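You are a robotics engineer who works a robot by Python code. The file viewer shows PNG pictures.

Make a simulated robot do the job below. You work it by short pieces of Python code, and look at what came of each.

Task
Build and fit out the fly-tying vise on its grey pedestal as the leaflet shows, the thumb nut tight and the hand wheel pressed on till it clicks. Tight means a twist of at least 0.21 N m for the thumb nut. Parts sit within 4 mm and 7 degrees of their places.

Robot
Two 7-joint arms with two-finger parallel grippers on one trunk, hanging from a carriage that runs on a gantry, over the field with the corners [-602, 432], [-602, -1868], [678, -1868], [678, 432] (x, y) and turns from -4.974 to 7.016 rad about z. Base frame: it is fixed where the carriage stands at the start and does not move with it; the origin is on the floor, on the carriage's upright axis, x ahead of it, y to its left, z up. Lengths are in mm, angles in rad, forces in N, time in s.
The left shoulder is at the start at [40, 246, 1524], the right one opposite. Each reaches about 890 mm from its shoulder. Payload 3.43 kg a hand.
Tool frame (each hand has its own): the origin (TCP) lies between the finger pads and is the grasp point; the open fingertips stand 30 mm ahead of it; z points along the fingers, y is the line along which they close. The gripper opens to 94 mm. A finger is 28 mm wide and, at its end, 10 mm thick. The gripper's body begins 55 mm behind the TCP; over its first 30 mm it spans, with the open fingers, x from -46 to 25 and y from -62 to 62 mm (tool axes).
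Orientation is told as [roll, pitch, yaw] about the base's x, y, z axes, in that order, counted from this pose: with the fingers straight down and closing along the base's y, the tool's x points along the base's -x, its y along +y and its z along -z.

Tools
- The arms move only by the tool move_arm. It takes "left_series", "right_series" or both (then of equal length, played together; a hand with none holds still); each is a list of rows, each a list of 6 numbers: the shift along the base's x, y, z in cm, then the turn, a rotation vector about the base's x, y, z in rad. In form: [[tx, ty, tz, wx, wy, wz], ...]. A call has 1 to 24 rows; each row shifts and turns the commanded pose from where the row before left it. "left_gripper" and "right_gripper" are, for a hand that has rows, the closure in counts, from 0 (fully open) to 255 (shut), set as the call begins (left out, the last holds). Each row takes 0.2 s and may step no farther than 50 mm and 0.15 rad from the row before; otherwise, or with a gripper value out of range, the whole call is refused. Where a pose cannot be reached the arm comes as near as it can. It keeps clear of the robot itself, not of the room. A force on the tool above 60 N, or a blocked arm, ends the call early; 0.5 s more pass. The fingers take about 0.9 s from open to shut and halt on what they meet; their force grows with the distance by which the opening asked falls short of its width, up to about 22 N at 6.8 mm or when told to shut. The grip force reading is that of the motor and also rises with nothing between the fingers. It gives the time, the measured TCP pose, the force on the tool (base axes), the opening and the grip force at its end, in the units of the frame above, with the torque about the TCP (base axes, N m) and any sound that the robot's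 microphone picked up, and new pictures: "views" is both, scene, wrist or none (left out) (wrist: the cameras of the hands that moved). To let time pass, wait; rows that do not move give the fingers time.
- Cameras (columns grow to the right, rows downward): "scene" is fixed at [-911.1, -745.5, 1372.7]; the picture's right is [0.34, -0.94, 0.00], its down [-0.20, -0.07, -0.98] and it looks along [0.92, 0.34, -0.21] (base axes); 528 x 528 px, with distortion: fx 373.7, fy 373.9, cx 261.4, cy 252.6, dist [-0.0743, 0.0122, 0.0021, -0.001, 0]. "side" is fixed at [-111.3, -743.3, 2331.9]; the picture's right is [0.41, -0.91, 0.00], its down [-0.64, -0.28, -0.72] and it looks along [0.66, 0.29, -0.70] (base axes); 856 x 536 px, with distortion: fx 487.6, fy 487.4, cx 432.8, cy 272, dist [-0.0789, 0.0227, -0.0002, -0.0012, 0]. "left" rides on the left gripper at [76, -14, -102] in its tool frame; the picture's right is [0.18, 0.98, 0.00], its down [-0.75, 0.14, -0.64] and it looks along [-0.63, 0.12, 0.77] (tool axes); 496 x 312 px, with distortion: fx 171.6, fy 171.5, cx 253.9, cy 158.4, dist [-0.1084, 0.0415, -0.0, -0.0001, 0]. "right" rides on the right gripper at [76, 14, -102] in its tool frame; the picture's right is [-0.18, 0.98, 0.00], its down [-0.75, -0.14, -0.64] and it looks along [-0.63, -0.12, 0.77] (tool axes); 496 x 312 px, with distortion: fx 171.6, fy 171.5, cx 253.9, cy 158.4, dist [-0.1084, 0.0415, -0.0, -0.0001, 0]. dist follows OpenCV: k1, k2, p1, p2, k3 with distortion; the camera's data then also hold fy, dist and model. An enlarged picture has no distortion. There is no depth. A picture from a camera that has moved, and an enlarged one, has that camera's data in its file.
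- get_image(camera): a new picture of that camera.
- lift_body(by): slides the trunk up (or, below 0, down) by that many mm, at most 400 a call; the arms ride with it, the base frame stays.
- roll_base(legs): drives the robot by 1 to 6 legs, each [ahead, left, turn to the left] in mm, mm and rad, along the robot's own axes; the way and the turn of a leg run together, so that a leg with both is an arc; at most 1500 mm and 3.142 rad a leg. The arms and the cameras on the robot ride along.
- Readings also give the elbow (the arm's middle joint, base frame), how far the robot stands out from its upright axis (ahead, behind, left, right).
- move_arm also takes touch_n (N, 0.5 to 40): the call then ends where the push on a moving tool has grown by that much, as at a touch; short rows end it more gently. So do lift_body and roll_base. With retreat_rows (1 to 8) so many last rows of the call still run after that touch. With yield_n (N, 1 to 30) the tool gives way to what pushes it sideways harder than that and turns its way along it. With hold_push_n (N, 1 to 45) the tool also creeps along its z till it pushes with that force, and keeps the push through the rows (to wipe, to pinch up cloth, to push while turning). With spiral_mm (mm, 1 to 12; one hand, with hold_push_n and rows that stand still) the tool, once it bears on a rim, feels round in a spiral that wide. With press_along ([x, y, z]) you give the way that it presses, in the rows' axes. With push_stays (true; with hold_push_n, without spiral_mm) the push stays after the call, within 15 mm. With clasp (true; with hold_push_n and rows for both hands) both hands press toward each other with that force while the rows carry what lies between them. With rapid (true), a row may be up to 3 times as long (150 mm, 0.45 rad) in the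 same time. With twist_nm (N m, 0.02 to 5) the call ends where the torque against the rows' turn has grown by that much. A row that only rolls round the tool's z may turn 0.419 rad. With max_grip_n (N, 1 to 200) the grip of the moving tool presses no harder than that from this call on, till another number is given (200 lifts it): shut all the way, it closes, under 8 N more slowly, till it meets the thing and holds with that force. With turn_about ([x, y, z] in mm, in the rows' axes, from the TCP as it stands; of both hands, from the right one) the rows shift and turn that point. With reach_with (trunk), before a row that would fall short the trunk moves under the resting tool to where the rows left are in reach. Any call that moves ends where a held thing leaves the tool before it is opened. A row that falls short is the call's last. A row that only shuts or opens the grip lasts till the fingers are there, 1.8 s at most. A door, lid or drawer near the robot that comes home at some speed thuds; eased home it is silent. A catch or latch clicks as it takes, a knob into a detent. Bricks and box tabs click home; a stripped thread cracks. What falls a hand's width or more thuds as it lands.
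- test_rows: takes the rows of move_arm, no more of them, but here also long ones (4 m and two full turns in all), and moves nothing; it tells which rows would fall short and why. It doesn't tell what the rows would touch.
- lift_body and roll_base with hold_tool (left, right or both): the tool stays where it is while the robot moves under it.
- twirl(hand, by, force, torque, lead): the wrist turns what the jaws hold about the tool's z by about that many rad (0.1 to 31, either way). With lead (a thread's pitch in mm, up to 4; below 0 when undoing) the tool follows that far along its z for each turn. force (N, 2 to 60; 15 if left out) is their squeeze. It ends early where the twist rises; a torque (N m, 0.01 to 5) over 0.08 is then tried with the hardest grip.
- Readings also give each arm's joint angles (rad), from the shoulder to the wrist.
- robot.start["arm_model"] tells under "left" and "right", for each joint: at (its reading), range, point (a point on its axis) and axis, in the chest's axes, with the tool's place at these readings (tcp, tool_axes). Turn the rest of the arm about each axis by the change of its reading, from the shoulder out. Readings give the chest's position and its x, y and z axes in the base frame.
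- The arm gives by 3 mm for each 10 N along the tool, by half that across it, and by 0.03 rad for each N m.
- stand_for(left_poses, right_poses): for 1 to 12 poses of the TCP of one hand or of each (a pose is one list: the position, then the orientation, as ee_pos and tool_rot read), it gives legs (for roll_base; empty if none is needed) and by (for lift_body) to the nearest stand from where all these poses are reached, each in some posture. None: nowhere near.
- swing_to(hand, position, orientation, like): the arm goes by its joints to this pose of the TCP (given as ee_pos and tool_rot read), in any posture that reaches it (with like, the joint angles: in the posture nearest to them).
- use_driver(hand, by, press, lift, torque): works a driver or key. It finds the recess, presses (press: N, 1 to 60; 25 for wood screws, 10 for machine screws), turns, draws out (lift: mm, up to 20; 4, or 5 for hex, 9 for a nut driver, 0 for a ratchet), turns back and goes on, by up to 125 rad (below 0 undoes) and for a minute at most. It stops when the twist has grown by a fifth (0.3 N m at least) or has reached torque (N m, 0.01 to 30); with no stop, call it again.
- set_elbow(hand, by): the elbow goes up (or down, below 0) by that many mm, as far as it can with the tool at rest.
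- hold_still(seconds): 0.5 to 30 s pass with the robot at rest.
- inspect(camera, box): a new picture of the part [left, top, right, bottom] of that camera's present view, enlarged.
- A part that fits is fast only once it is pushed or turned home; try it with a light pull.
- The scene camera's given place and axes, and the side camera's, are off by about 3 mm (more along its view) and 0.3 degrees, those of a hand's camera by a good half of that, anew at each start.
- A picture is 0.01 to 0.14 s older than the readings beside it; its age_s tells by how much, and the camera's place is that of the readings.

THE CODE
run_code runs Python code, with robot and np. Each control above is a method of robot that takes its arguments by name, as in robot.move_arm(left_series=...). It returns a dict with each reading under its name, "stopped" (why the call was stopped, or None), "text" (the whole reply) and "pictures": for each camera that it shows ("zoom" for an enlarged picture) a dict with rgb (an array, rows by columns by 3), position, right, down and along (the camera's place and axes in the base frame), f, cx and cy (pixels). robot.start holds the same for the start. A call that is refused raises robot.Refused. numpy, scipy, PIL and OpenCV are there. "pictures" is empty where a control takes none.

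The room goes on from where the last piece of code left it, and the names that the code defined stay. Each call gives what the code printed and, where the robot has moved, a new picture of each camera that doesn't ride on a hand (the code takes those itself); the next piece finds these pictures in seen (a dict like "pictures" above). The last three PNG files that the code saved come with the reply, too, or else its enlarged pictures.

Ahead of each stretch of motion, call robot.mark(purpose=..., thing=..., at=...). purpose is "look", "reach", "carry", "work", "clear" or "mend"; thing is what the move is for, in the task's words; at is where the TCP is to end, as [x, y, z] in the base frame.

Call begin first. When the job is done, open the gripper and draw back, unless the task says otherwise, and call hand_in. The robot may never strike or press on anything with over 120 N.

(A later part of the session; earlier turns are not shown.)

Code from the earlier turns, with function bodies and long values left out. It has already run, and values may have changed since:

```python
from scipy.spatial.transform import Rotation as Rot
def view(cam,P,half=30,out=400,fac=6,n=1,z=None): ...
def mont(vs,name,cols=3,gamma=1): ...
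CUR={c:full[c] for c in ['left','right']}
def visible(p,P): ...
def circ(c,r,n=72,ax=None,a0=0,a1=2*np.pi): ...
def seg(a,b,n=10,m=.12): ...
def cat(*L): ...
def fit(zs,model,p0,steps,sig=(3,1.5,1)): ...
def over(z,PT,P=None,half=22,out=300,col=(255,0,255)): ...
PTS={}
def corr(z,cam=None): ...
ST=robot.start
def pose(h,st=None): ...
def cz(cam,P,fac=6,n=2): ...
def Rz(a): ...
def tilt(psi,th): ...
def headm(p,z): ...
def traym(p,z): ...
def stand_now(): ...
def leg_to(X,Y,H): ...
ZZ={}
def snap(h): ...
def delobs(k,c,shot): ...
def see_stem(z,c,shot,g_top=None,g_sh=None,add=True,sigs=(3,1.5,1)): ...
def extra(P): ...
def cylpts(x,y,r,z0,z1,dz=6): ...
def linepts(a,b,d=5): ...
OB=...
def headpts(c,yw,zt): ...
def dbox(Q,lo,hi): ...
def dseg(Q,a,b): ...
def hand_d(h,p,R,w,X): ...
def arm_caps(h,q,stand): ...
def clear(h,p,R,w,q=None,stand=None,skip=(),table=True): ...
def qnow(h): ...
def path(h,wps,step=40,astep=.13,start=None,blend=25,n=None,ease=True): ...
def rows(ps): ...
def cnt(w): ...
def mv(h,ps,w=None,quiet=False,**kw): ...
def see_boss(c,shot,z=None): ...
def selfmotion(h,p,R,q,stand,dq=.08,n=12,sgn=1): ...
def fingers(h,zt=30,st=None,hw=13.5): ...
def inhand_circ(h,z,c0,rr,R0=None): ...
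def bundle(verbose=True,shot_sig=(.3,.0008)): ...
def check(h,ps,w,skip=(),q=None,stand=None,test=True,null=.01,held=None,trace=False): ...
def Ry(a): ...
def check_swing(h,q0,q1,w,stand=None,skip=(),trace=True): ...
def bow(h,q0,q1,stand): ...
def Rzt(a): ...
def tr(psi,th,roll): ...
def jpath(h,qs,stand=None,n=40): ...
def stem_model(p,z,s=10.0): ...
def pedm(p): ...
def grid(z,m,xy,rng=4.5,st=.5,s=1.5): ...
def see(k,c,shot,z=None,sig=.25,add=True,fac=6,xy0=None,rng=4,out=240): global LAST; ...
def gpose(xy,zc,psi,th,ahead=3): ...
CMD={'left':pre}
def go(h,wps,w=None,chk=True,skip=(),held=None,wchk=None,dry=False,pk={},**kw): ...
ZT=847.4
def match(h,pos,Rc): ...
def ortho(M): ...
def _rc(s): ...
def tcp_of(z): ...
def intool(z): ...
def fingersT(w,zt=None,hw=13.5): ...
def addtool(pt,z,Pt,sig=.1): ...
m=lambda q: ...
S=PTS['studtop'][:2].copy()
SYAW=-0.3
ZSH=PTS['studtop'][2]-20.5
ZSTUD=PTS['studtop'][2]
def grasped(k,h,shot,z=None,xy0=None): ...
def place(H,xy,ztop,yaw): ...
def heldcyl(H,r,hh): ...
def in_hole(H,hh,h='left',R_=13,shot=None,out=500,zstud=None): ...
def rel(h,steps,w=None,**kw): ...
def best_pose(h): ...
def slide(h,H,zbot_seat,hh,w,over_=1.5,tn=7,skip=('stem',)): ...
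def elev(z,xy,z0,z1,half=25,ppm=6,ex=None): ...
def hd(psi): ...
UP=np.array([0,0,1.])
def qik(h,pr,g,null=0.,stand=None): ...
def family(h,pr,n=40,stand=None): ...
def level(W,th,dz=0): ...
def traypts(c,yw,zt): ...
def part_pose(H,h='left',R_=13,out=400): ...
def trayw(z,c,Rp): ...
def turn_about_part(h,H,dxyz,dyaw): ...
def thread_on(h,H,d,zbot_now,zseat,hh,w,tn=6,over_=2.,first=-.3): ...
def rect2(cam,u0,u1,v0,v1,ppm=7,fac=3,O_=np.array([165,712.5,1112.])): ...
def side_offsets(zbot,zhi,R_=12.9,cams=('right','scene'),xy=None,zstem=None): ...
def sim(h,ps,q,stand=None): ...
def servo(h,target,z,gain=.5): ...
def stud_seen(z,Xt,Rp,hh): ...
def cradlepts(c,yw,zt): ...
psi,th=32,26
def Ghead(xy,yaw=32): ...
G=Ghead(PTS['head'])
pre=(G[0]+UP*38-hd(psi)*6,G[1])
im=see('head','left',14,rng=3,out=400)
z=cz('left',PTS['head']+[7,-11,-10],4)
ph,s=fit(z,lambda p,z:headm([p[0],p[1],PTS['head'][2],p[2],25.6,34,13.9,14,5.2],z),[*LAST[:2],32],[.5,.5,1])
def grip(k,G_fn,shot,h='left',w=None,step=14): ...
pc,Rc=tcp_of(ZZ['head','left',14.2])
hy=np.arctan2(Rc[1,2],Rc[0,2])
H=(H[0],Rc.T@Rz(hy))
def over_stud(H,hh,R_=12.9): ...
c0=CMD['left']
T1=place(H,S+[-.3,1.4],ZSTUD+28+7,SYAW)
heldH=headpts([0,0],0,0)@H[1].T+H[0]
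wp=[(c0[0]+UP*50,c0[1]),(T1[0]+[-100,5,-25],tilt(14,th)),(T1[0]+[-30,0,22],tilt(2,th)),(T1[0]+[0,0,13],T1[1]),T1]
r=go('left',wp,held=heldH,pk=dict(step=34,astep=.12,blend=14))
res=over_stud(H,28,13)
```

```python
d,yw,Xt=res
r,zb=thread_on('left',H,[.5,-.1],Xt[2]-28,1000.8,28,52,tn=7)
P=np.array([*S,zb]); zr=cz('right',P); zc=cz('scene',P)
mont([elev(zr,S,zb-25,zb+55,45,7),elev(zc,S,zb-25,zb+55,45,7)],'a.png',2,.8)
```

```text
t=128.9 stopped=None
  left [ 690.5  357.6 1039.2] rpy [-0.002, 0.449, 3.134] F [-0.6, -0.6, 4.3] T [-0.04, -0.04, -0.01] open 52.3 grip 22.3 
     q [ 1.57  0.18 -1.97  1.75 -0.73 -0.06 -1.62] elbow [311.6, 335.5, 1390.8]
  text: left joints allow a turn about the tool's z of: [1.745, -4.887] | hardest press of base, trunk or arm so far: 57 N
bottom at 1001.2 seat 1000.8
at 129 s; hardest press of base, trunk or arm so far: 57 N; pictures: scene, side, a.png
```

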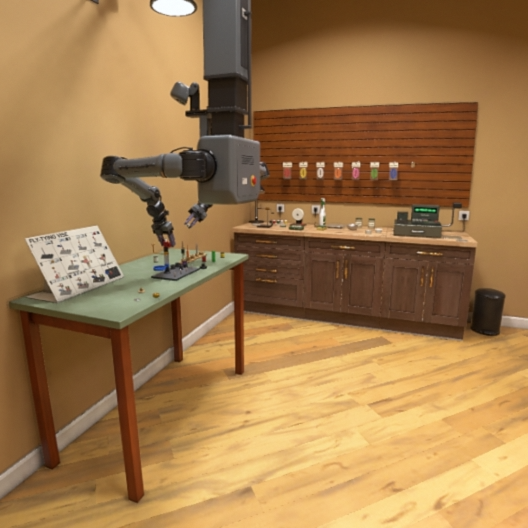

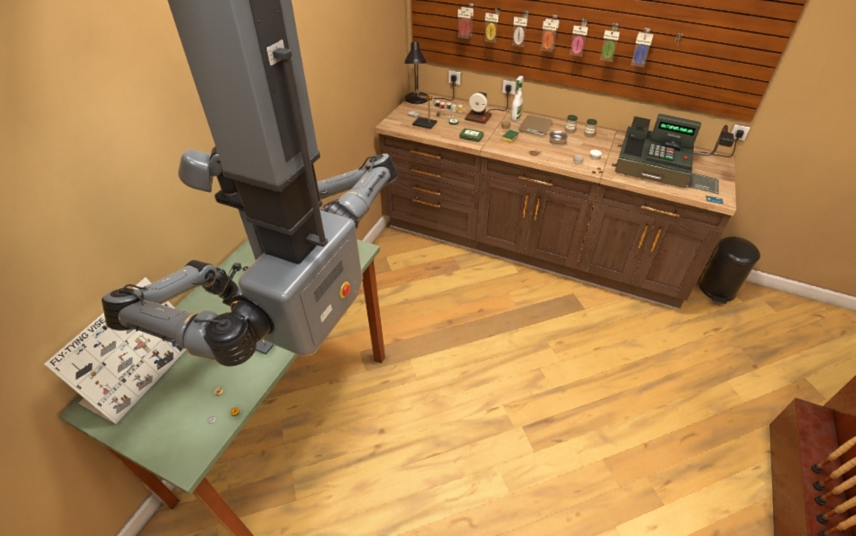

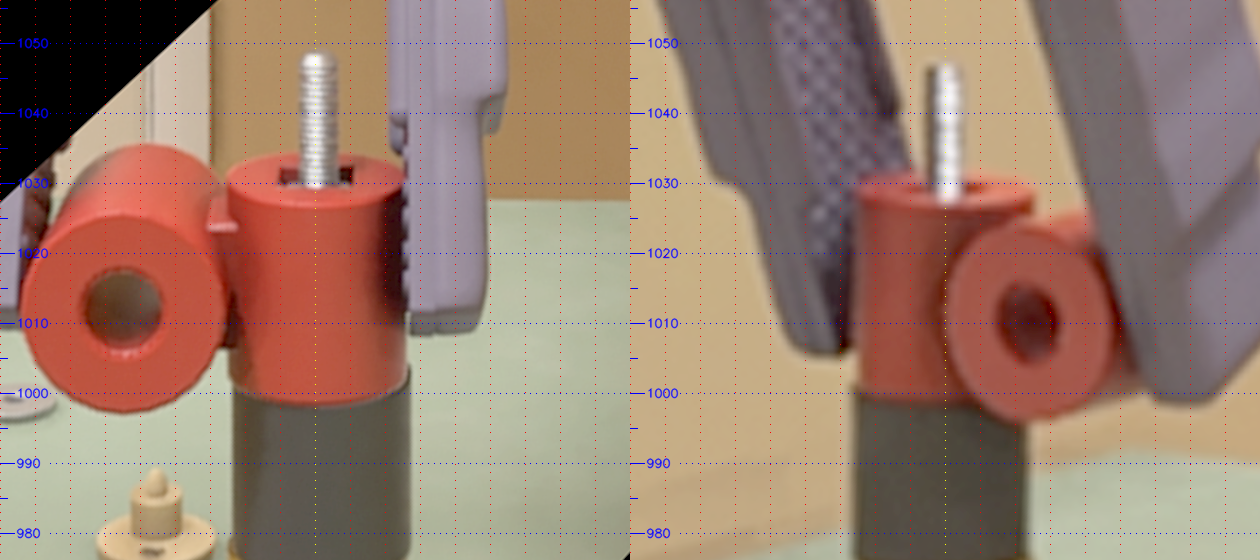

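```python
OB['head']=headpts(S,0,1029); c0=CMD['left']
psi=45; Rv=tilt(psi,0); pre=(np.array([*PTS['washer'][:2],ZT+31+30]),Rv)
wp=[(c0[0]-hd(0)*16+UP*26,c0[1]),(c0[0]-hd(0)*75+UP*36,tilt(6,22)),([450,310,1015],tilt(30,8)),(pre[0]+[12,4,32],tilt(43,0)),pre]
ps=go('left',wp,wchk=64,dry=True,pk=dict(step=40,astep=.135,blend=14))
robot.mark(purpose='clear',thing='red head',at=wp[1][0].tolist())
r=mv('left',[[0]*6],64,quiet=True); print(r['left_opening'])
robot.mark(purpose='reach',thing='steel washer',at=[*PTS['washer'][:2].tolist(),ZT+31])
r=go('left',wp,chk=False,pk=dict(step=40,astep=.135,blend=14))
ims=[see('washer','left',15,rng=3,out=400)]; Wxy=LAST[:2].copy()
if visible(snap('left'),PTS['nut']): ims.append(see('nut','left',15,rng=3,out=400))
ims.append(view(None,[*S,960],110,400,z=cz('scene',[*S,960],6))['rgb'])
mont(ims,'a.png',3,.8)
```

```text
rows 13 ik err 0.0 margin 0.23 J2min 0.22 q [ 1.47  0.86 -2.33  2.04 -0.81 -0.4  -1.32] elbow [ 104.  232. 1361.]
  clear: ['finger-head 5@1', 'finger-stack 7@0', 'finger-stem 13@0.5', 'finger-nut 28@13', 'finger-table 30@13', 'finger-washer 35@13', 'finger-cradle 37@0']
  test: every row is in reach
64.0
t=133.1 stopped=None
  left [320.2 268.8 906.4] rpy [-0.007, -0.008, -2.356] F [0.5, -0.3, -0.2] T [-0.01, 0.01, 0.01] open 64.0 grip 0.0 
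     q [ 1.39  0.92 -2.19  2.05 -0.92 -0.43 -1.33] elbow [94.3, 215.5, 1340.7]
  text: left joints allow a turn about the tool's z of: [1.745, -4.363] | hardest press of base, trunk or arm so far: 57 N
  off [-0.49 -0.25 -2.  ] rot mrad [-0.71 10.61  0.17]
washer left d [-0.31 -1.74] [12.87  3.83] 0.49
nut left d [-0.29 -1.51] [14.23  3.78] 0.5
at 133 s; hardest press of base, trunk or arm so far: 57 N; pictures: scene, side, a.png
```

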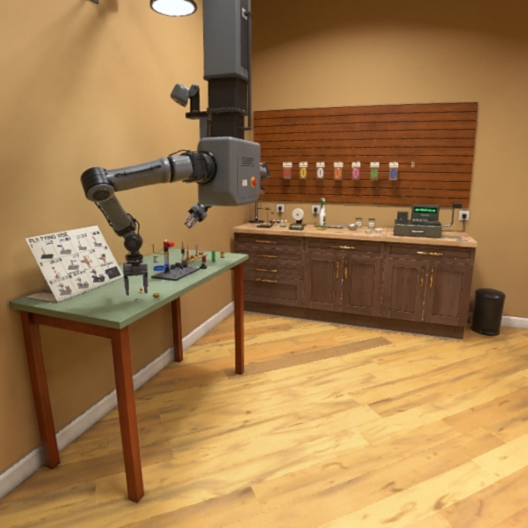

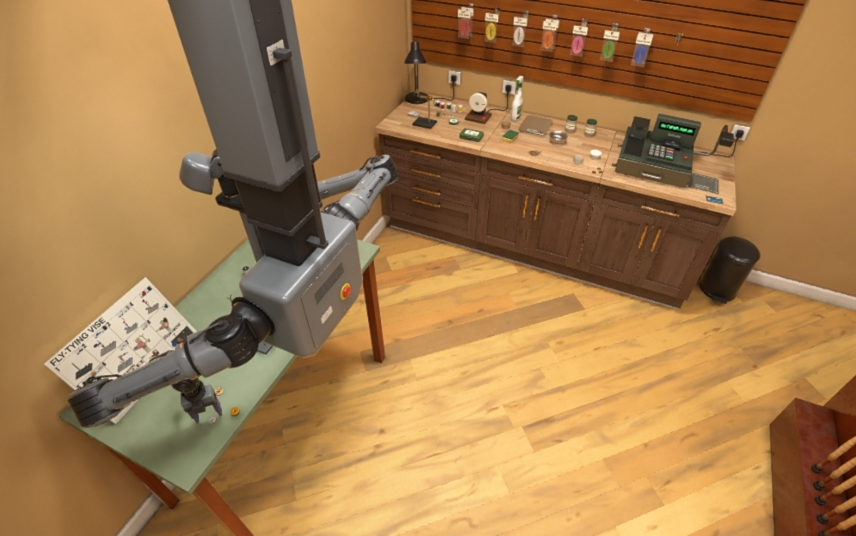

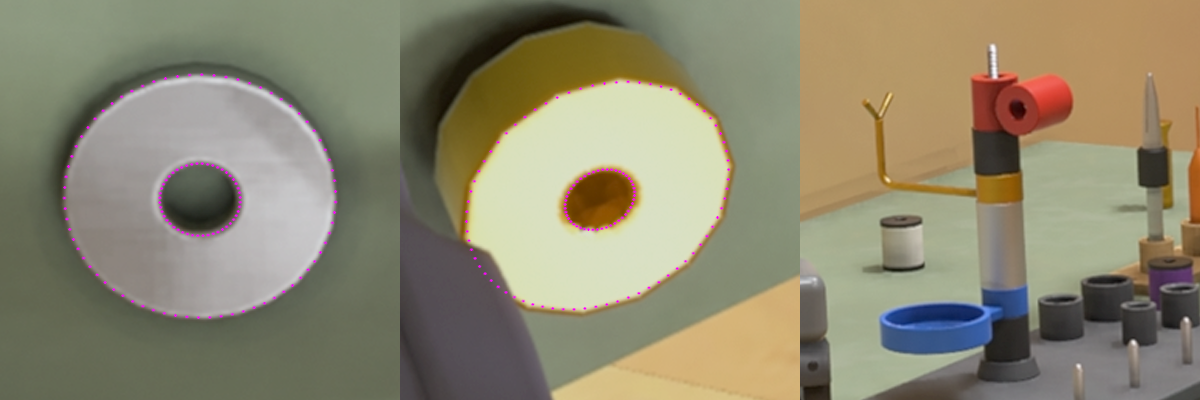

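```python
z=ZZ['washer','left',15]; pc,Rc=tcp_of(z); p,R=pose('left'); rv=Rot.from_matrix(Rv@ortho(Rc+R).T).as_rotvec(); print('cam',pc,'washer',Wxy,'rot fix',rv*1000)
dxy=(Wxy-pc[:2])*.8; zc_=.65*pc[2]+.35*p[2]; D=zc_-(ZT+31+4)
st=[[dxy[0]/4,dxy[1]/4,-D/4*k,*(rv/4*.8)] for k in(1.2,1.2,1,.6)]+[[0,0,-.7]]*12
r=rel('left',st,35,touch_n=3.5)
im=see('washer','left',16,rng=3,out=400,add=False); z=ZZ['washer','left',16]; pc,Rc=tcp_of(z); print(pc,'in tool',Rc.T@(np.array([*LAST[:2],PTS['washer'][2]])-pc),'tilt',Rc[:2,2]*1000)
zc=cz('scene',[*Wxy,ZT+8]); mont([im,view(None,[*Wxy,ZT+8],35,400,z=zc)],'a.png',2,.7)
```

```text
cam [321.87 268.23 907.07] washer [320.38 267.31] rot fix [ 0.97 -9.7  -0.12]
t=136.5 stopped=stopped in row 14 (left hand): the force on the tool changed by as much as was asked; the commanded pose now lies on the row's line, as far along as the tool got
  left [320.2 268.1 879.8] rpy [0.001, -0.002, -2.355] F [-0.7, -0.5, 0.3] T [0.0, -0.02, -0.01] open 35.1 grip 0.1 
     q [ 1.28  0.92 -2.14  1.97 -0.87 -0.45 -1.41] elbow [93.3, 212.1, 1315.4]
  text: left joints allow a turn about the tool's z of: [1.745, -4.538] | hardest press of base, trunk or arm so far: 57 N | stopped in row 14 (left hand): the force on the tool changed by as much as was asked; the commanded pose now lies on the row's line, as far along as the tool got
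washer left d [-1.58  0.03] [12.93  3.57] 0.47
[319.38 269.98 879.96] in tool [-0.85  0.44 30.31] tilt [0.56 0.3 ]
at 137 s; hardest press of base, trunk or arm so far: 57 N; pictures: scene, side, a.png
```

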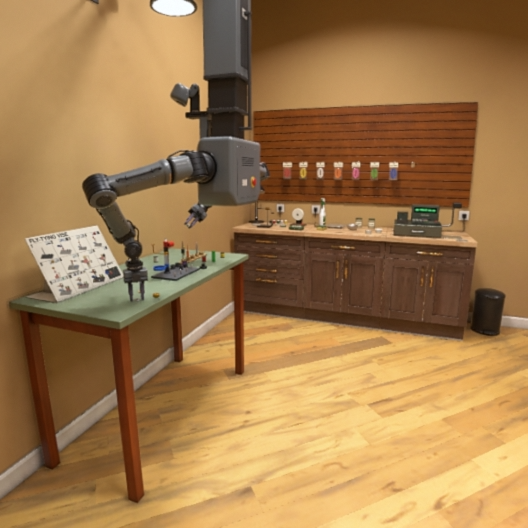

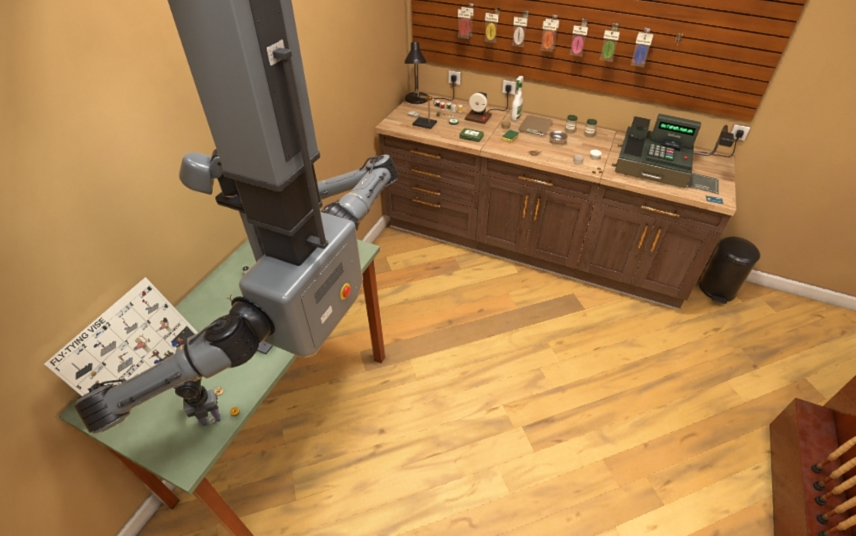

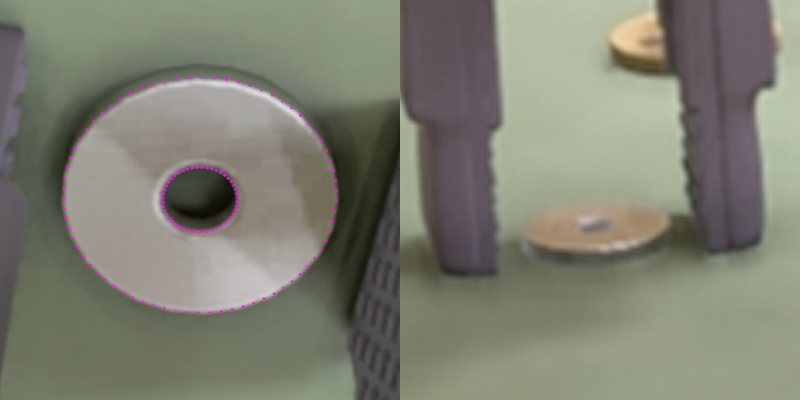

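```python
r=rel('left',[[0,0,-.4]],0,max_grip_n=8)
if r['left_opening']>27: r=mv('left',[[0]*6]*3,0)
im=see('washer','left',17,rng=2,out=400,add=False); z=ZZ['washer','left',17]; pc,Rc=tcp_of(z); tW=Rc.T@(np.array([*LAST[:2],PTS['washer'][2]])-pc); print(pc,'in tool',tW); H=(tW,Rc.T)
zc=cz('scene',[*Wxy,ZT+8]); mont([im,view(None,[*Wxy,ZT+8],35,400,z=zc)],'a.png',2,.7)
```

```text
t=138.1 stopped=None
  left [320.2 268.3 879.8] rpy [0.001, -0.002, -2.355] F [-0.4, 0.7, 2.5] T [-0.06, 0.02, 0.0] open 25.5 grip 6.6 
     q [ 1.28  0.92 -2.14  1.97 -0.87 -0.45 -1.41] elbow [93.3, 212.1, 1315.4]
  text: left joints allow a turn about the tool's z of: [1.745, -4.538] | hardest press of base, trunk or arm so far: 57 N
washer left d [-1.93  0.42] [12.87  3.51] 0.43
[319.28 270.21 879.94] in tool [-0.92  0.16 30.29]
at 138 s; hardest press of base, trunk or arm so far: 57 N; pictures: scene, side, a.png
```

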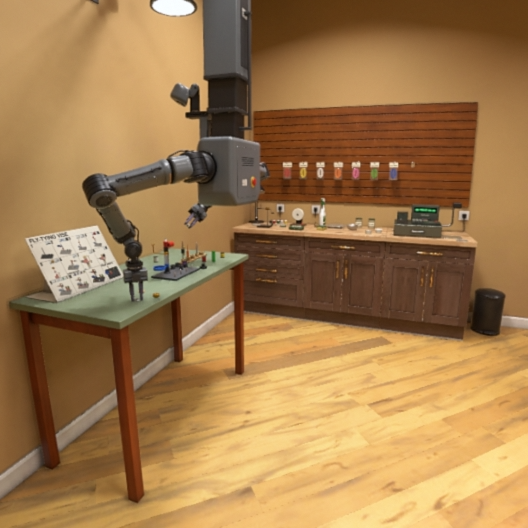

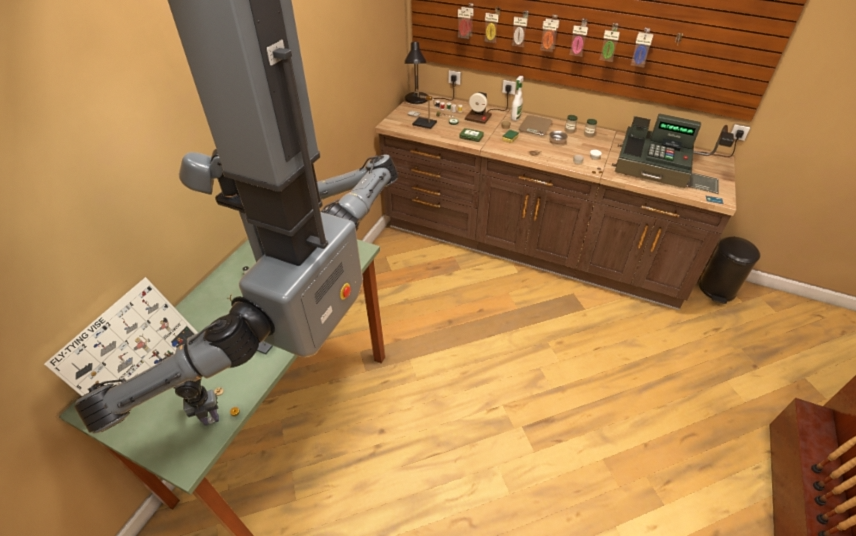

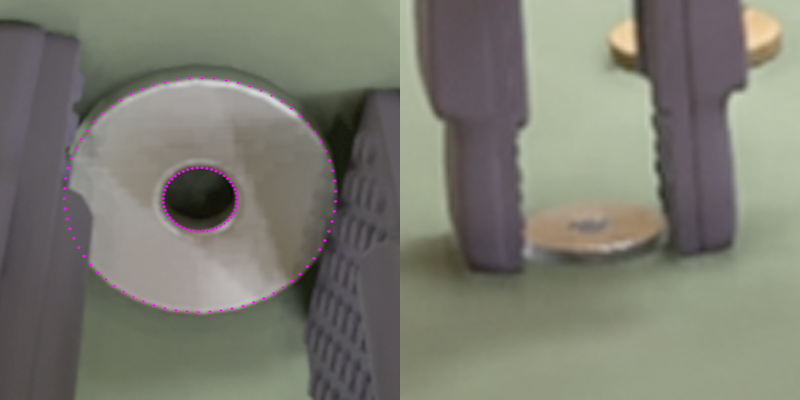

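```python
robot.mark(purpose='carry',thing='steel washer',at=[*S.tolist(),1029+32.5])
r=rel('left',[[0,0,3],[0,0,6],[0,0,6]])
def disc_in_hand(h,t,R_,r_,free=True,out=400,fac=6):
    snap(h); pc,Rc=tcp_of(corr(CUR[h],h)); z=cz(h,pc+Rc@t,fac,2); zT=intool(z)
    def m(p):
        Rr=Rot.from_rotvec([p[2],p[3],0]).as_matrix() if len(p)>2 else np.eye(3); c=np.array([p[0],p[1],t[2]]); ax=(Rr[:,0],Rr[:,1])
        return cat(circ(c,R_,ax=ax),circ(c,r_,40,ax=ax))
    p,s=fit(zT,m,[t[0],t[1]],[.3,.3],sig=(3,1.5))
    if free: p,s=fit(zT,m,[p[0],p[1],0,0],[.2,.2,.02,.02],sig=(2,1.5))
    print('in hand',p[:2],'tilt deg',np.degrees(p[2:]),'score %.2f'%s); return p,over(zT,m(p),half=R_+6,out=out),z
p_,im,z=disc_in_hand('left',tW,12.9,3.55); pc,Rc=tcp_of(z); X=pc+Rc@tW
zc=cz('scene',X); mont([im,view(None,X,35,400,z=zc)],'a.png',2,.7)
```

```text
t=139.1 stopped=None
  left [319.7 268.1 894.7] rpy [0.001, -0.002, -2.355] F [0.2, 0.3, -0.7] T [0.05, 0.01, -0.02] open 25.5 grip 6.5 
     q [ 1.31  0.94 -2.13  2.01 -0.91 -0.45 -1.39] elbow [89.8, 208.7, 1325.9]
  text: left joints allow a turn about the tool's z of: [1.745, -4.538] | hardest press of base, trunk or arm so far: 57 N
in hand [-1.03  0.17] tilt deg [0.91 0.07] score 0.32
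at 139 s; hardest press of base, trunk or arm so far: 57 N; pictures: scene, side, a.png
```

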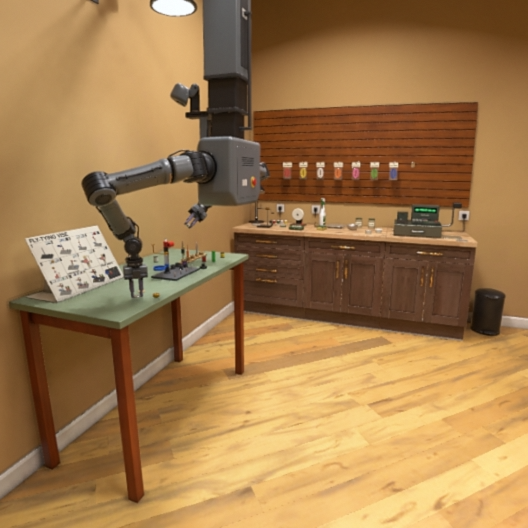

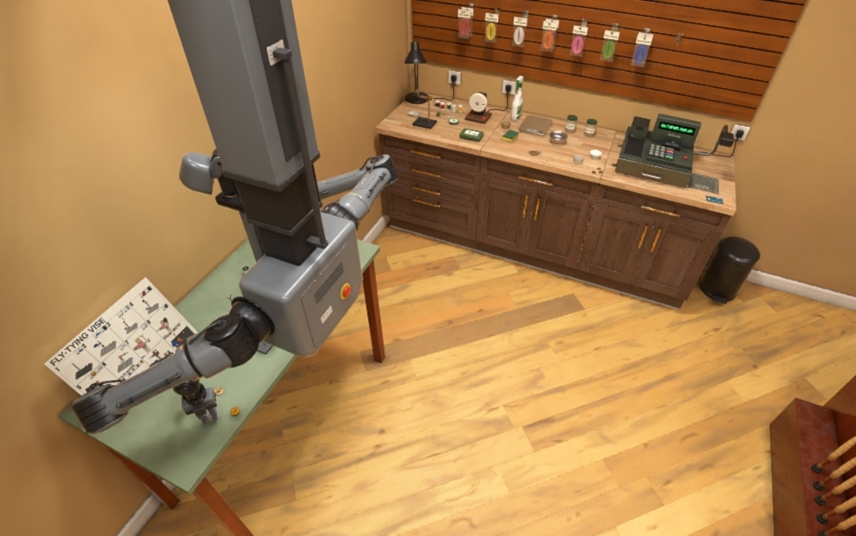

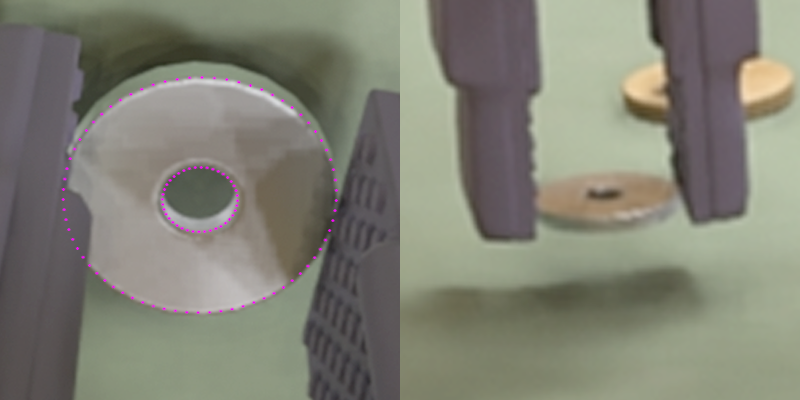

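```python
OB.pop('washer',None); c0=CMD['left']; Rv=tilt(40,0)
T1=(np.array([S[0],S[1]+.5,ZSTUD+6+2.3])-Rv@tW,Rv)
wp=[(c0[0]+[10,3,45],c0[1]),([500,320,1060],Rv),(T1[0]+[-35,-8,20],Rv),(T1[0]+[0,0,11],Rv),T1]
r=go('left',wp,pk=dict(step=30,astep=.12,blend=14))
def stud_xy(z,zs=None,rng=3.5):
    zs=zs or ZSTUD; m2=lambda q:circ([q[0],q[1],zs],2.05,36); q=grid(z,m2,S,rng,.25,2.5); q,s2=fit(z,m2,q,[.2,.2],sig=(2.5,1.5)); return q,s2
p_,im,z=disc_in_hand('left',tW,12.9,3.55); pc,Rc=tcp_of(z); X=pc+Rc@[p_[0],p_[1],tW[2]]; print('washer top centre',X)
zr=cz('right',[*S,ZSTUD]); zc=cz('scene',[*S,ZSTUD])
mont([im,elev(zr,S,ZSTUD-22,ZSTUD+22,25,9),elev(zc,S,ZSTUD-22,ZSTUD+22,25,9)],'a.png',3,.8)
```

```text
rows 17 ik err 0.0 margin 0.08 J2min -0.13 q [ 1.63 -0.13 -1.79  1.44 -1.36  0.08 -0.87] elbow [ 422.  330. 1411.]
  clear: ['finger-stem 12@17', 'finger-table 16@0', 'finger-head 25@17', 'finger-nut 43@0', 'finger-stack 53@17', 'finger-cradle 66@17', 'finger-peg 77@0']
  test: every row is in reach
t=142.9 stopped=None
  left [ 698.4  371.4 1085.9] rpy [0.001, -0.002, -2.442] F [0.9, -0.3, -0.6] T [0.01, 0.02, -0.02] open 25.4 grip 6.4 
     q [ 1.72 -0.16 -1.91  1.47 -1.23  0.19 -0.81] elbow [429.1, 323.7, 1443.9]
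  text: left joints allow a turn about the tool's z of: [2.618, -3.84] | hardest press of base, trunk or arm so far: 57 N
  off [-0.3  -1.34  0.68] rot mrad [-2.05  0.89  1.46]
in hand [-1.32  0.18] tilt deg [-2.32  1.88] score 0.35
washer top centre [ 696.97  371.97 1055.85]
at 143 s; hardest press of base, trunk or arm so far: 57 N; pictures: scene, side, a.png
```

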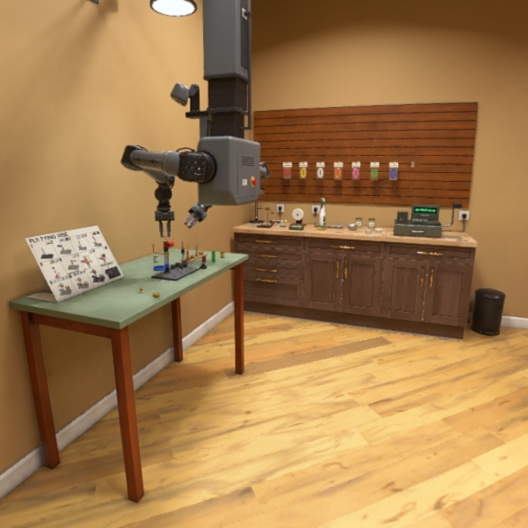

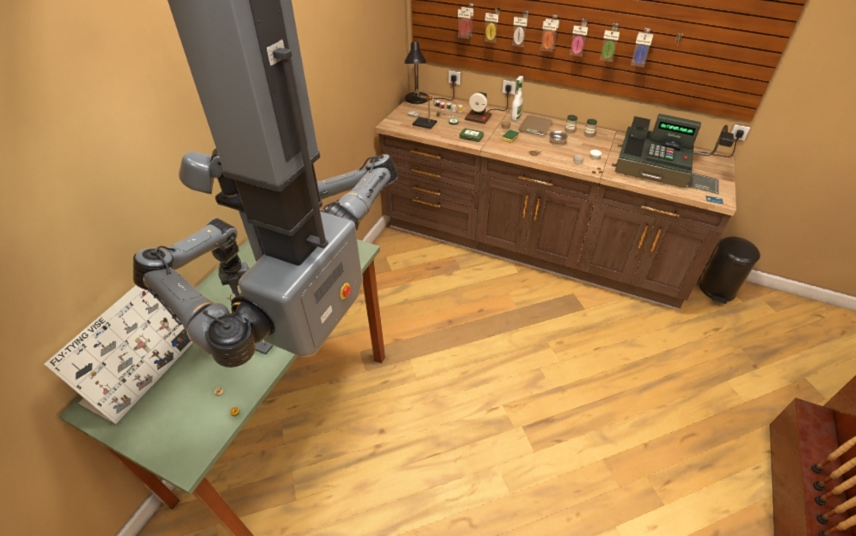

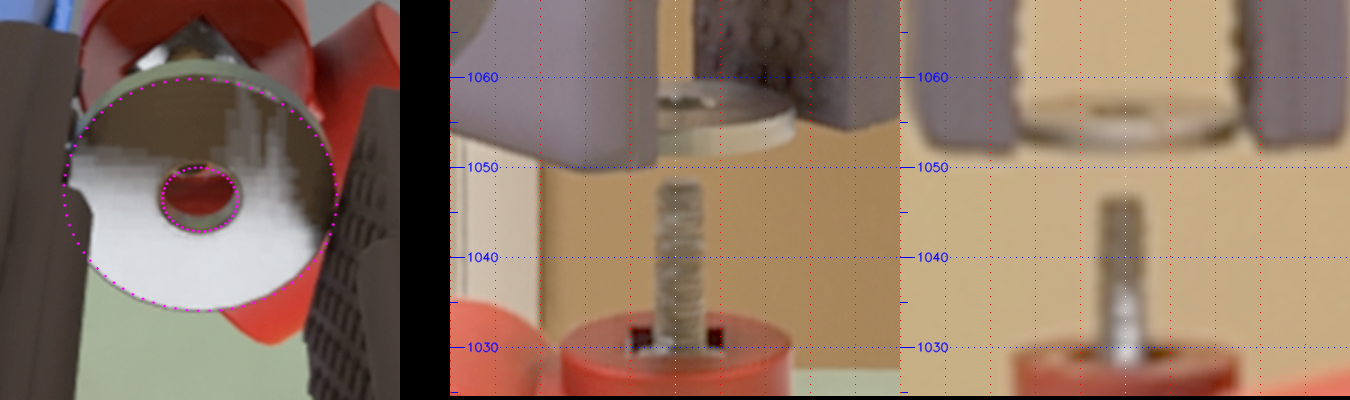

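```python
st=[[-.5,.05,-2],[-.3,.05,-2]]+[[0,0,-1]]*6+[[0,0,-2],[0,0,-3],[0,0,-3],[0,0,-2],[0,0,-1.5]]+[[0,0,-.8]]*6
r=rel('left',st,touch_n=3)
p_,im,z=disc_in_hand('left',tW,12.9,3.55); pc,Rc=tcp_of(z); X=pc+Rc@[p_[0],p_[1],tW[2]]; print('washer top centre',X)
zr=cz('right',[*S,ZSTUD]); zc=cz('scene',[*S,ZSTUD])
mont([im,elev(zr,S,ZSTUD-32,ZSTUD+12,25,9),elev(zc,S,ZSTUD-32,ZSTUD+12,25,9)],'a.png',3,.8)
```

```text
t=147.2 stopped=stopped in row 19 (left hand): the force on the tool changed by as much as was asked; the commanded pose now lies on the row's line, as far along as the tool got
  left [ 698.6  372.6 1063. ] rpy [0.001, 0.0, -2.442] F [-0.9, -0.2, 1.4] T [0.0, 0.0, 0.02] open 25.5 grip 6.8 
     q [ 1.68 -0.17 -1.94  1.45 -1.2   0.16 -0.82] elbow [428.9, 326.9, 1429.6]
  text: left joints allow a turn about the tool's z of: [2.443, -3.84] | hardest press of base, trunk or arm so far: 57 N | stopped in row 19 (left hand): the force on the tool changed by as much as was asked; the commanded pose now lies on the row's line, as far along as the tool got
in hand [-1.21  0.34] tilt deg [-0.58 -0.87] score 0.34
washer top centre [ 697.77  372.45 1031.32]
at 147 s; hardest press of base, trunk or arm so far: 57 N; pictures: scene, side, a.png
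```

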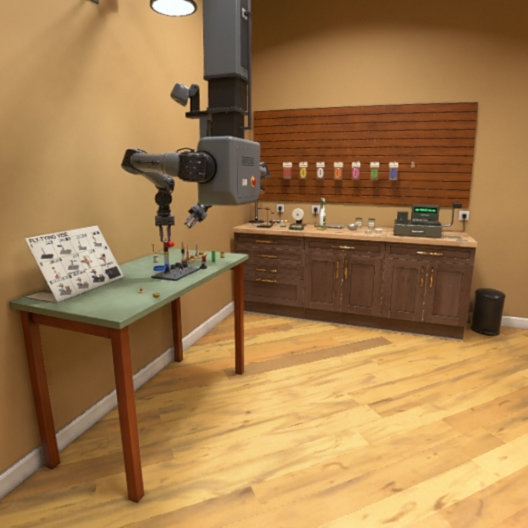

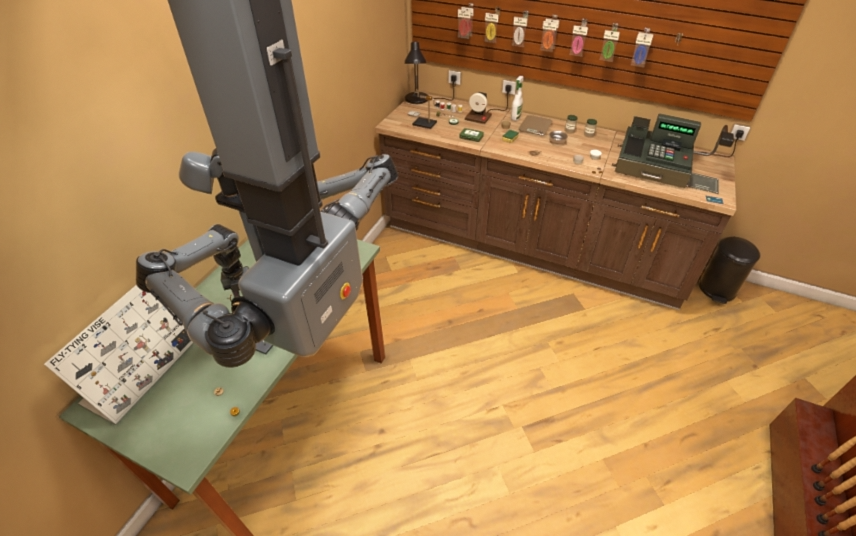

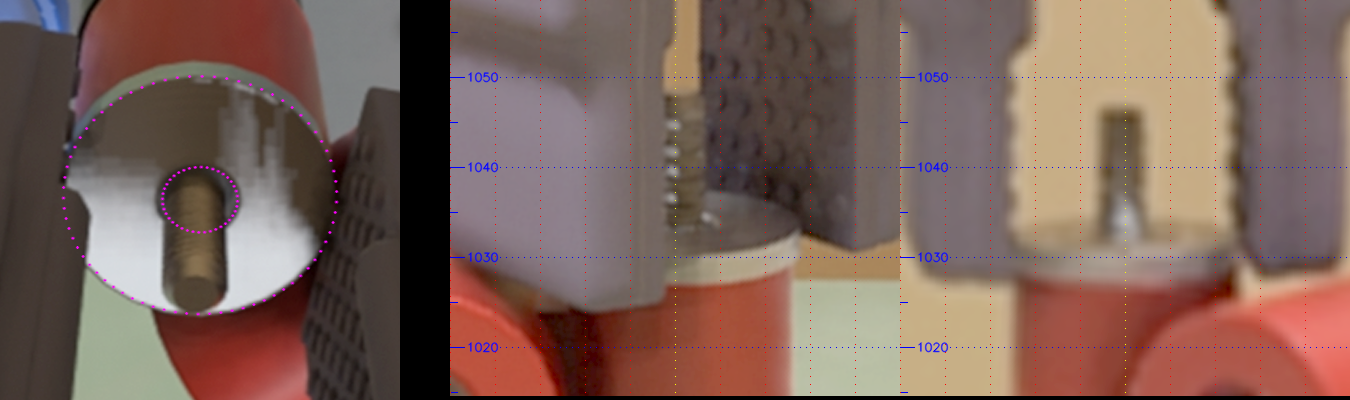

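```python
def ngon(c,r,yaw,n=12,ax=None):
    e1,e2=(np.array([1.,0,0]),np.array([0,1.,0])) if ax is None else ax
    C=[np.array(c,float)+r/np.cos(np.pi/n)*(np.cos(yaw+(k+.5)*2*np.pi/n)*e1+np.sin(yaw+(k+.5)*2*np.pi/n)*e2) for k in range(n)]
    return cat(*[seg(C[k],C[(k+1)%n],7,.05) for k in range(n)])
z=ZZ['nut','left',15]; zt=PTS['nut'][2]; res_=[]
for y0 in range(0,30,5):
    p,s=fit(z,lambda p:ngon([p[0],p[1],zt],p[2],np.radians(p[3])),[PTS['nut'][0]-.3,PTS['nut'][1]-1.5,14.1,y0],[.2,.2,.1,2],sig=(1.5,1)); res_.append((s,p))
s,p=max(res_,key=lambda a:a[0]); print(s,p); NY=p[3]%30
psi=NY+30 if NY<20 else NY; psi=psi+30 if psi<35 else psi; print(psi)
Rv=tilt(psi,0); c0=CMD['left']; pre=(np.array([*PTS['nut'][:2],879.7+4.5+28]),Rv)
OB['stack']=cylpts(*S,13,871,1032)
wp=[(c0[0]+UP*32,c0[1]),(c0[0]+[-50,-20,38],c0[1]),([490,270,1020],Rv),(pre[0]+[10,5,30],Rv),pre]
ps=go('left',wp,wchk=40,dry=True,pk=dict(step=40,astep=.135,blend=10))
robot.mark(purpose='clear',thing='steel washer',at=wp[0][0].tolist())
r=rel('left',[[0,0,.5]],41,quiet=True,max_grip_n=200); print(r['left_opening'])
robot.mark(purpose='reach',thing='thumb nut',at=[*PTS['nut'][:2].tolist(),884.2])
r=go('left',wp,chk=False,pk=dict(step=40,astep=.135,blend=10))
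ims=[see('nut','left',18,rng=3,out=400)]; Nxy=LAST[:2].copy()
ims.append(view(None,[*S,1025],30,400,z=cz('right',[*S,1025],6))['rgb'])
mont(ims,'a.png',2,.8)
```

```text
0.4285721660417868 [375.68 209.85  14.06   2.18]
62.18120032338082
rows 13 ik err 0.0 margin 0.23 J2min -0.16 q [ 1.4   0.75 -2.3   2.19 -0.9  -0.56 -0.77] elbow [ 134.  254. 1335.]
  clear: ['finger-head 2@0', 'finger-stack 6@0', 'finger-stem 14@0', 'finger-nut 20@13', 'finger-table 34@13', 'finger-cradle 49@0', 'body-stem 70@0']
  test: every row is in reach
40.8
t=151.0 stopped=None
  left [375.1 209.2 912.7] rpy [-0.002, 0.002, -2.058] F [0.5, 0.7, -0.5] T [-0.02, 0.01, -0.02] open 40.8 grip 0.1 
     q [ 1.31  0.81 -2.18  2.19 -0.97 -0.59 -0.81] elbow [121.1, 233.8, 1316.0]
  text: left joints allow a turn about the tool's z of: [2.269, -3.84] | hardest press of base, trunk or arm so far: 57 N
  off [-0.9 -2.2  0.5] rot mrad [ 2.7   0.83 -1.67]
nut left d [-0.62 -0.06] [14.5   3.67] 0.36
at 151 s; hardest press of base, trunk or arm so far: 57 N; pictures: scene, side, a.png
```

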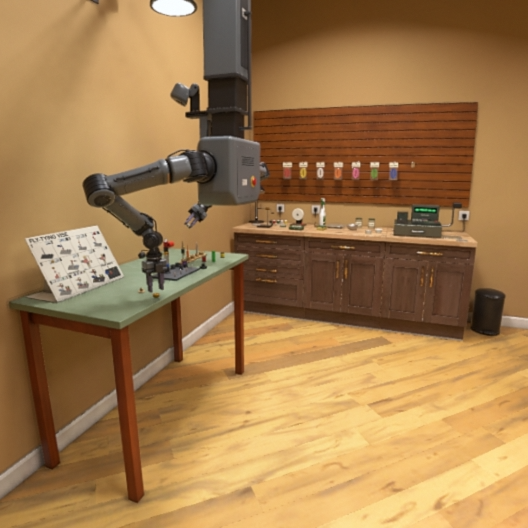

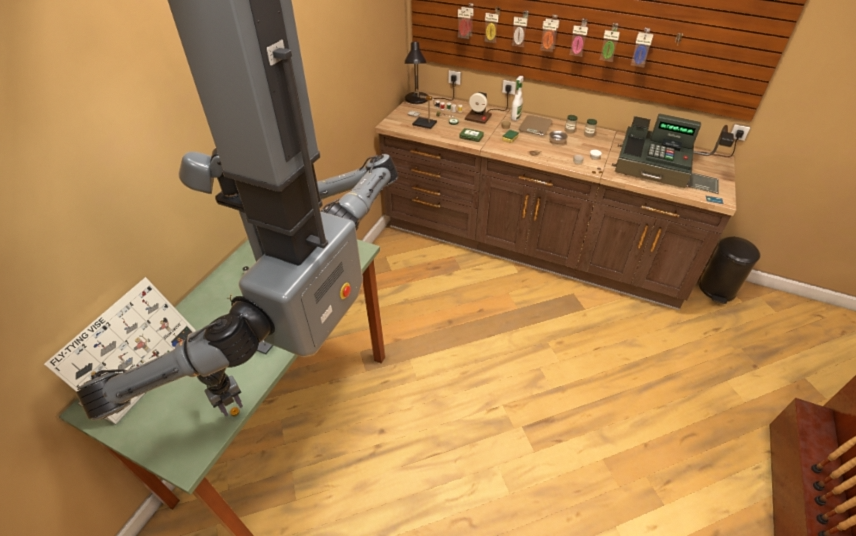

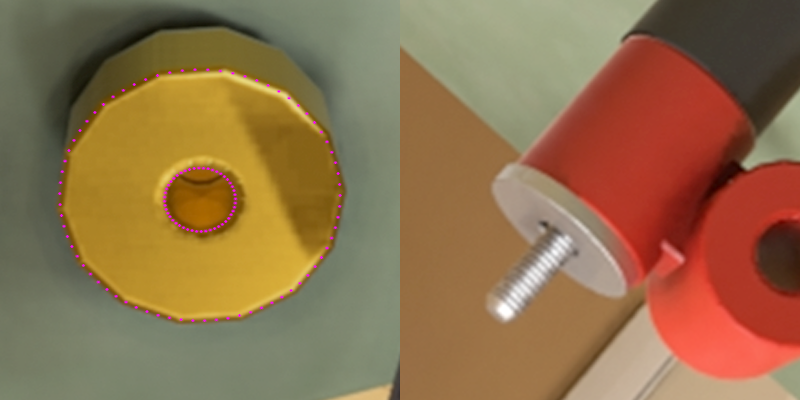

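```python
z=ZZ['nut','left',18]; res_=[]
for y0 in range(0,26,4):
    p,s=fit(z,lambda p:ngon([p[0],p[1],zt],p[2],np.radians(p[3]),14),[*Nxy,14.4,y0],[.2,.2,.1,2],sig=(1.5,1)); res_.append((s,p))
s,pn=max(res_,key=lambda a:a[0]); print(s,pn); im0=over(z,ngon([pn[0],pn[1],zt],pn[2],np.radians(pn[3]),14),half=20,out=500)
w=ST['left_opening']/2; pc,Rc=tcp_of(z); ims=[im0]; VF={}
for sg in(-1,1):
    zz=intool(cz('left',pc+Rc@[0,sg*w,30],6,3)); VF[sg]=view(None,[0,sg*w,32.3],18,500,z=zz)
    ims.append(over(zz,fingersT(2*w,32.3),P=[0,sg*w,32.3],half=18,out=500))
mont(ims,'a.png',3,.6)
```

```text
0.40970015330941073 [375.76 211.24  14.22  25.65]
at 151 s; hardest press of base, trunk or arm so far: 57 N; pictures: a.png
```

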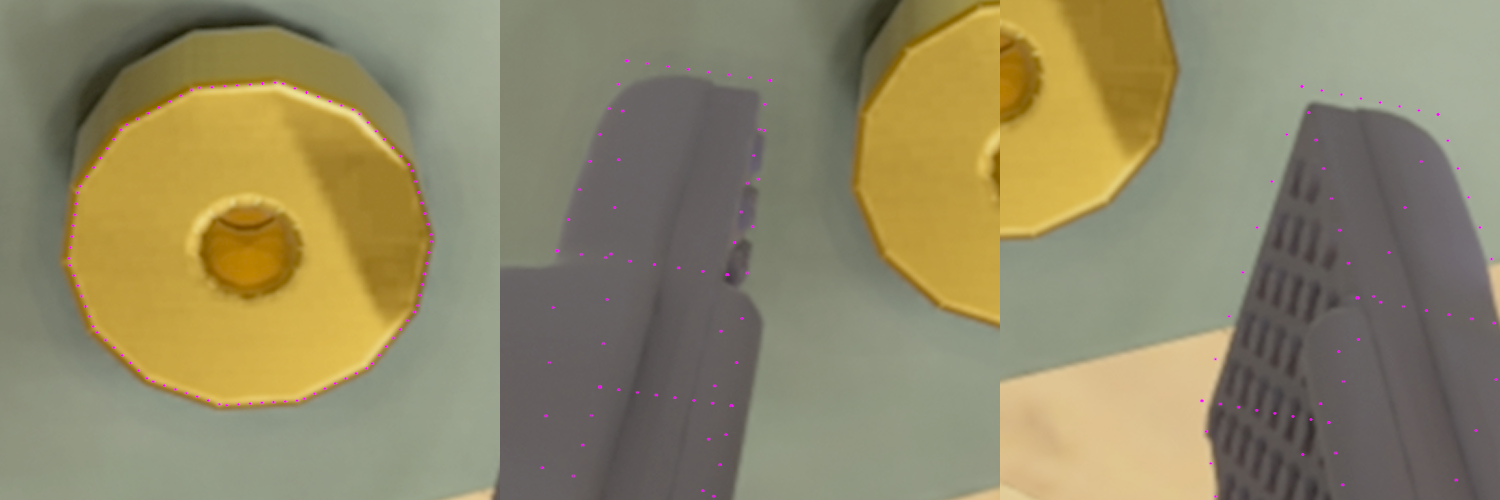

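```python
BX=-1.9; psi=64.3; Rv=tilt(psi,0); z=ZZ['nut','left',18]
G=(np.array([pn[0],pn[1],879.7+4.7])-Rv@[BX,0,0],Rv); Gc=servo('left',G,z,gain=.8)
r=go('left',[Gc],pk=dict(step=10),skip=('nut',))
def nut_here(shot):
    z=cz('left',PTS['nut']); m=lambda p:cat(ngon([p[0],p[1],zt],14.25,np.radians(p[2]),14),circ([p[0],p[1],zt],4.1,24)); q=grid(z,lambda q:m([*q,pn[3]]),pn[:2],2.5,.5,2.5); p,s=fit(z,m,[*q,pn[3]],[.2,.2,1],sig=(2,1.5))
    pc,Rc=tcp_of(z); t=Rc.T@(np.array([p[0],p[1],zt])-pc); print('nut',p,'in tool',t,'score %.2f'%s,'tool tilt',Rc[:2,2]*1000); return t,over(z,m(p),half=20,out=400),Rc
t,im,Rc=nut_here(19); ims=[im]
if abs(t[0]-BX)>.6:
    dv=Rc@[t[0]-BX,t[1],0]; r=rel('left',[[dv[0],dv[1],0]],quiet=True); t,im,Rc=nut_here(20); ims.append(im)
mont(ims,'a.png',2,.8)
```

```text
pose - cmd [-1.35 -1.27  0.12]
rows 4 ik err 0.0 margin 0.33 J2min 0.77 q [ 1.25  0.77 -2.18  2.1  -0.9  -0.59 -0.83] elbow [ 128.  239. 1302.]
  clear: ['finger-table 6@4', 'finger-peg 84@4', 'body-table 92@4', 'cam-peg 106@4', 'body-peg 109@4', 'cam-table 123@4']
  test: every row is in reach
t=152.2 stopped=None
  left [378.6 212.3 884. ] rpy [-0.002, 0.003, -2.024] F [-0.2, 0.6, 0.0] T [-0.03, 0.01, 0.0] open 40.8 grip 0.0 
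     q [ 1.25  0.78 -2.18  2.1  -0.9  -0.6  -0.84] elbow [127.2, 234.7, 1300.6]
  text: left joints allow a turn about the tool's z of: [2.269, -4.014] | hardest press of base, trunk or arm so far: 57 N
  off [ 0.69 -1.16 -0.51] rot mrad [ 3.57  0.49 -4.65]
nut [375.57 210.89  26.17] in tool [-3.15 -0.78 20.98] score 0.40 tool tilt [0.51 4.27]
nut [375.94 211.59  26.24] in tool [-2.15  0.26 20.55] score 0.40 tool tilt [1.55 3.07]
at 153 s; hardest press of base, trunk or arm so far: 57 N; pictures: scene, side, a.png
```

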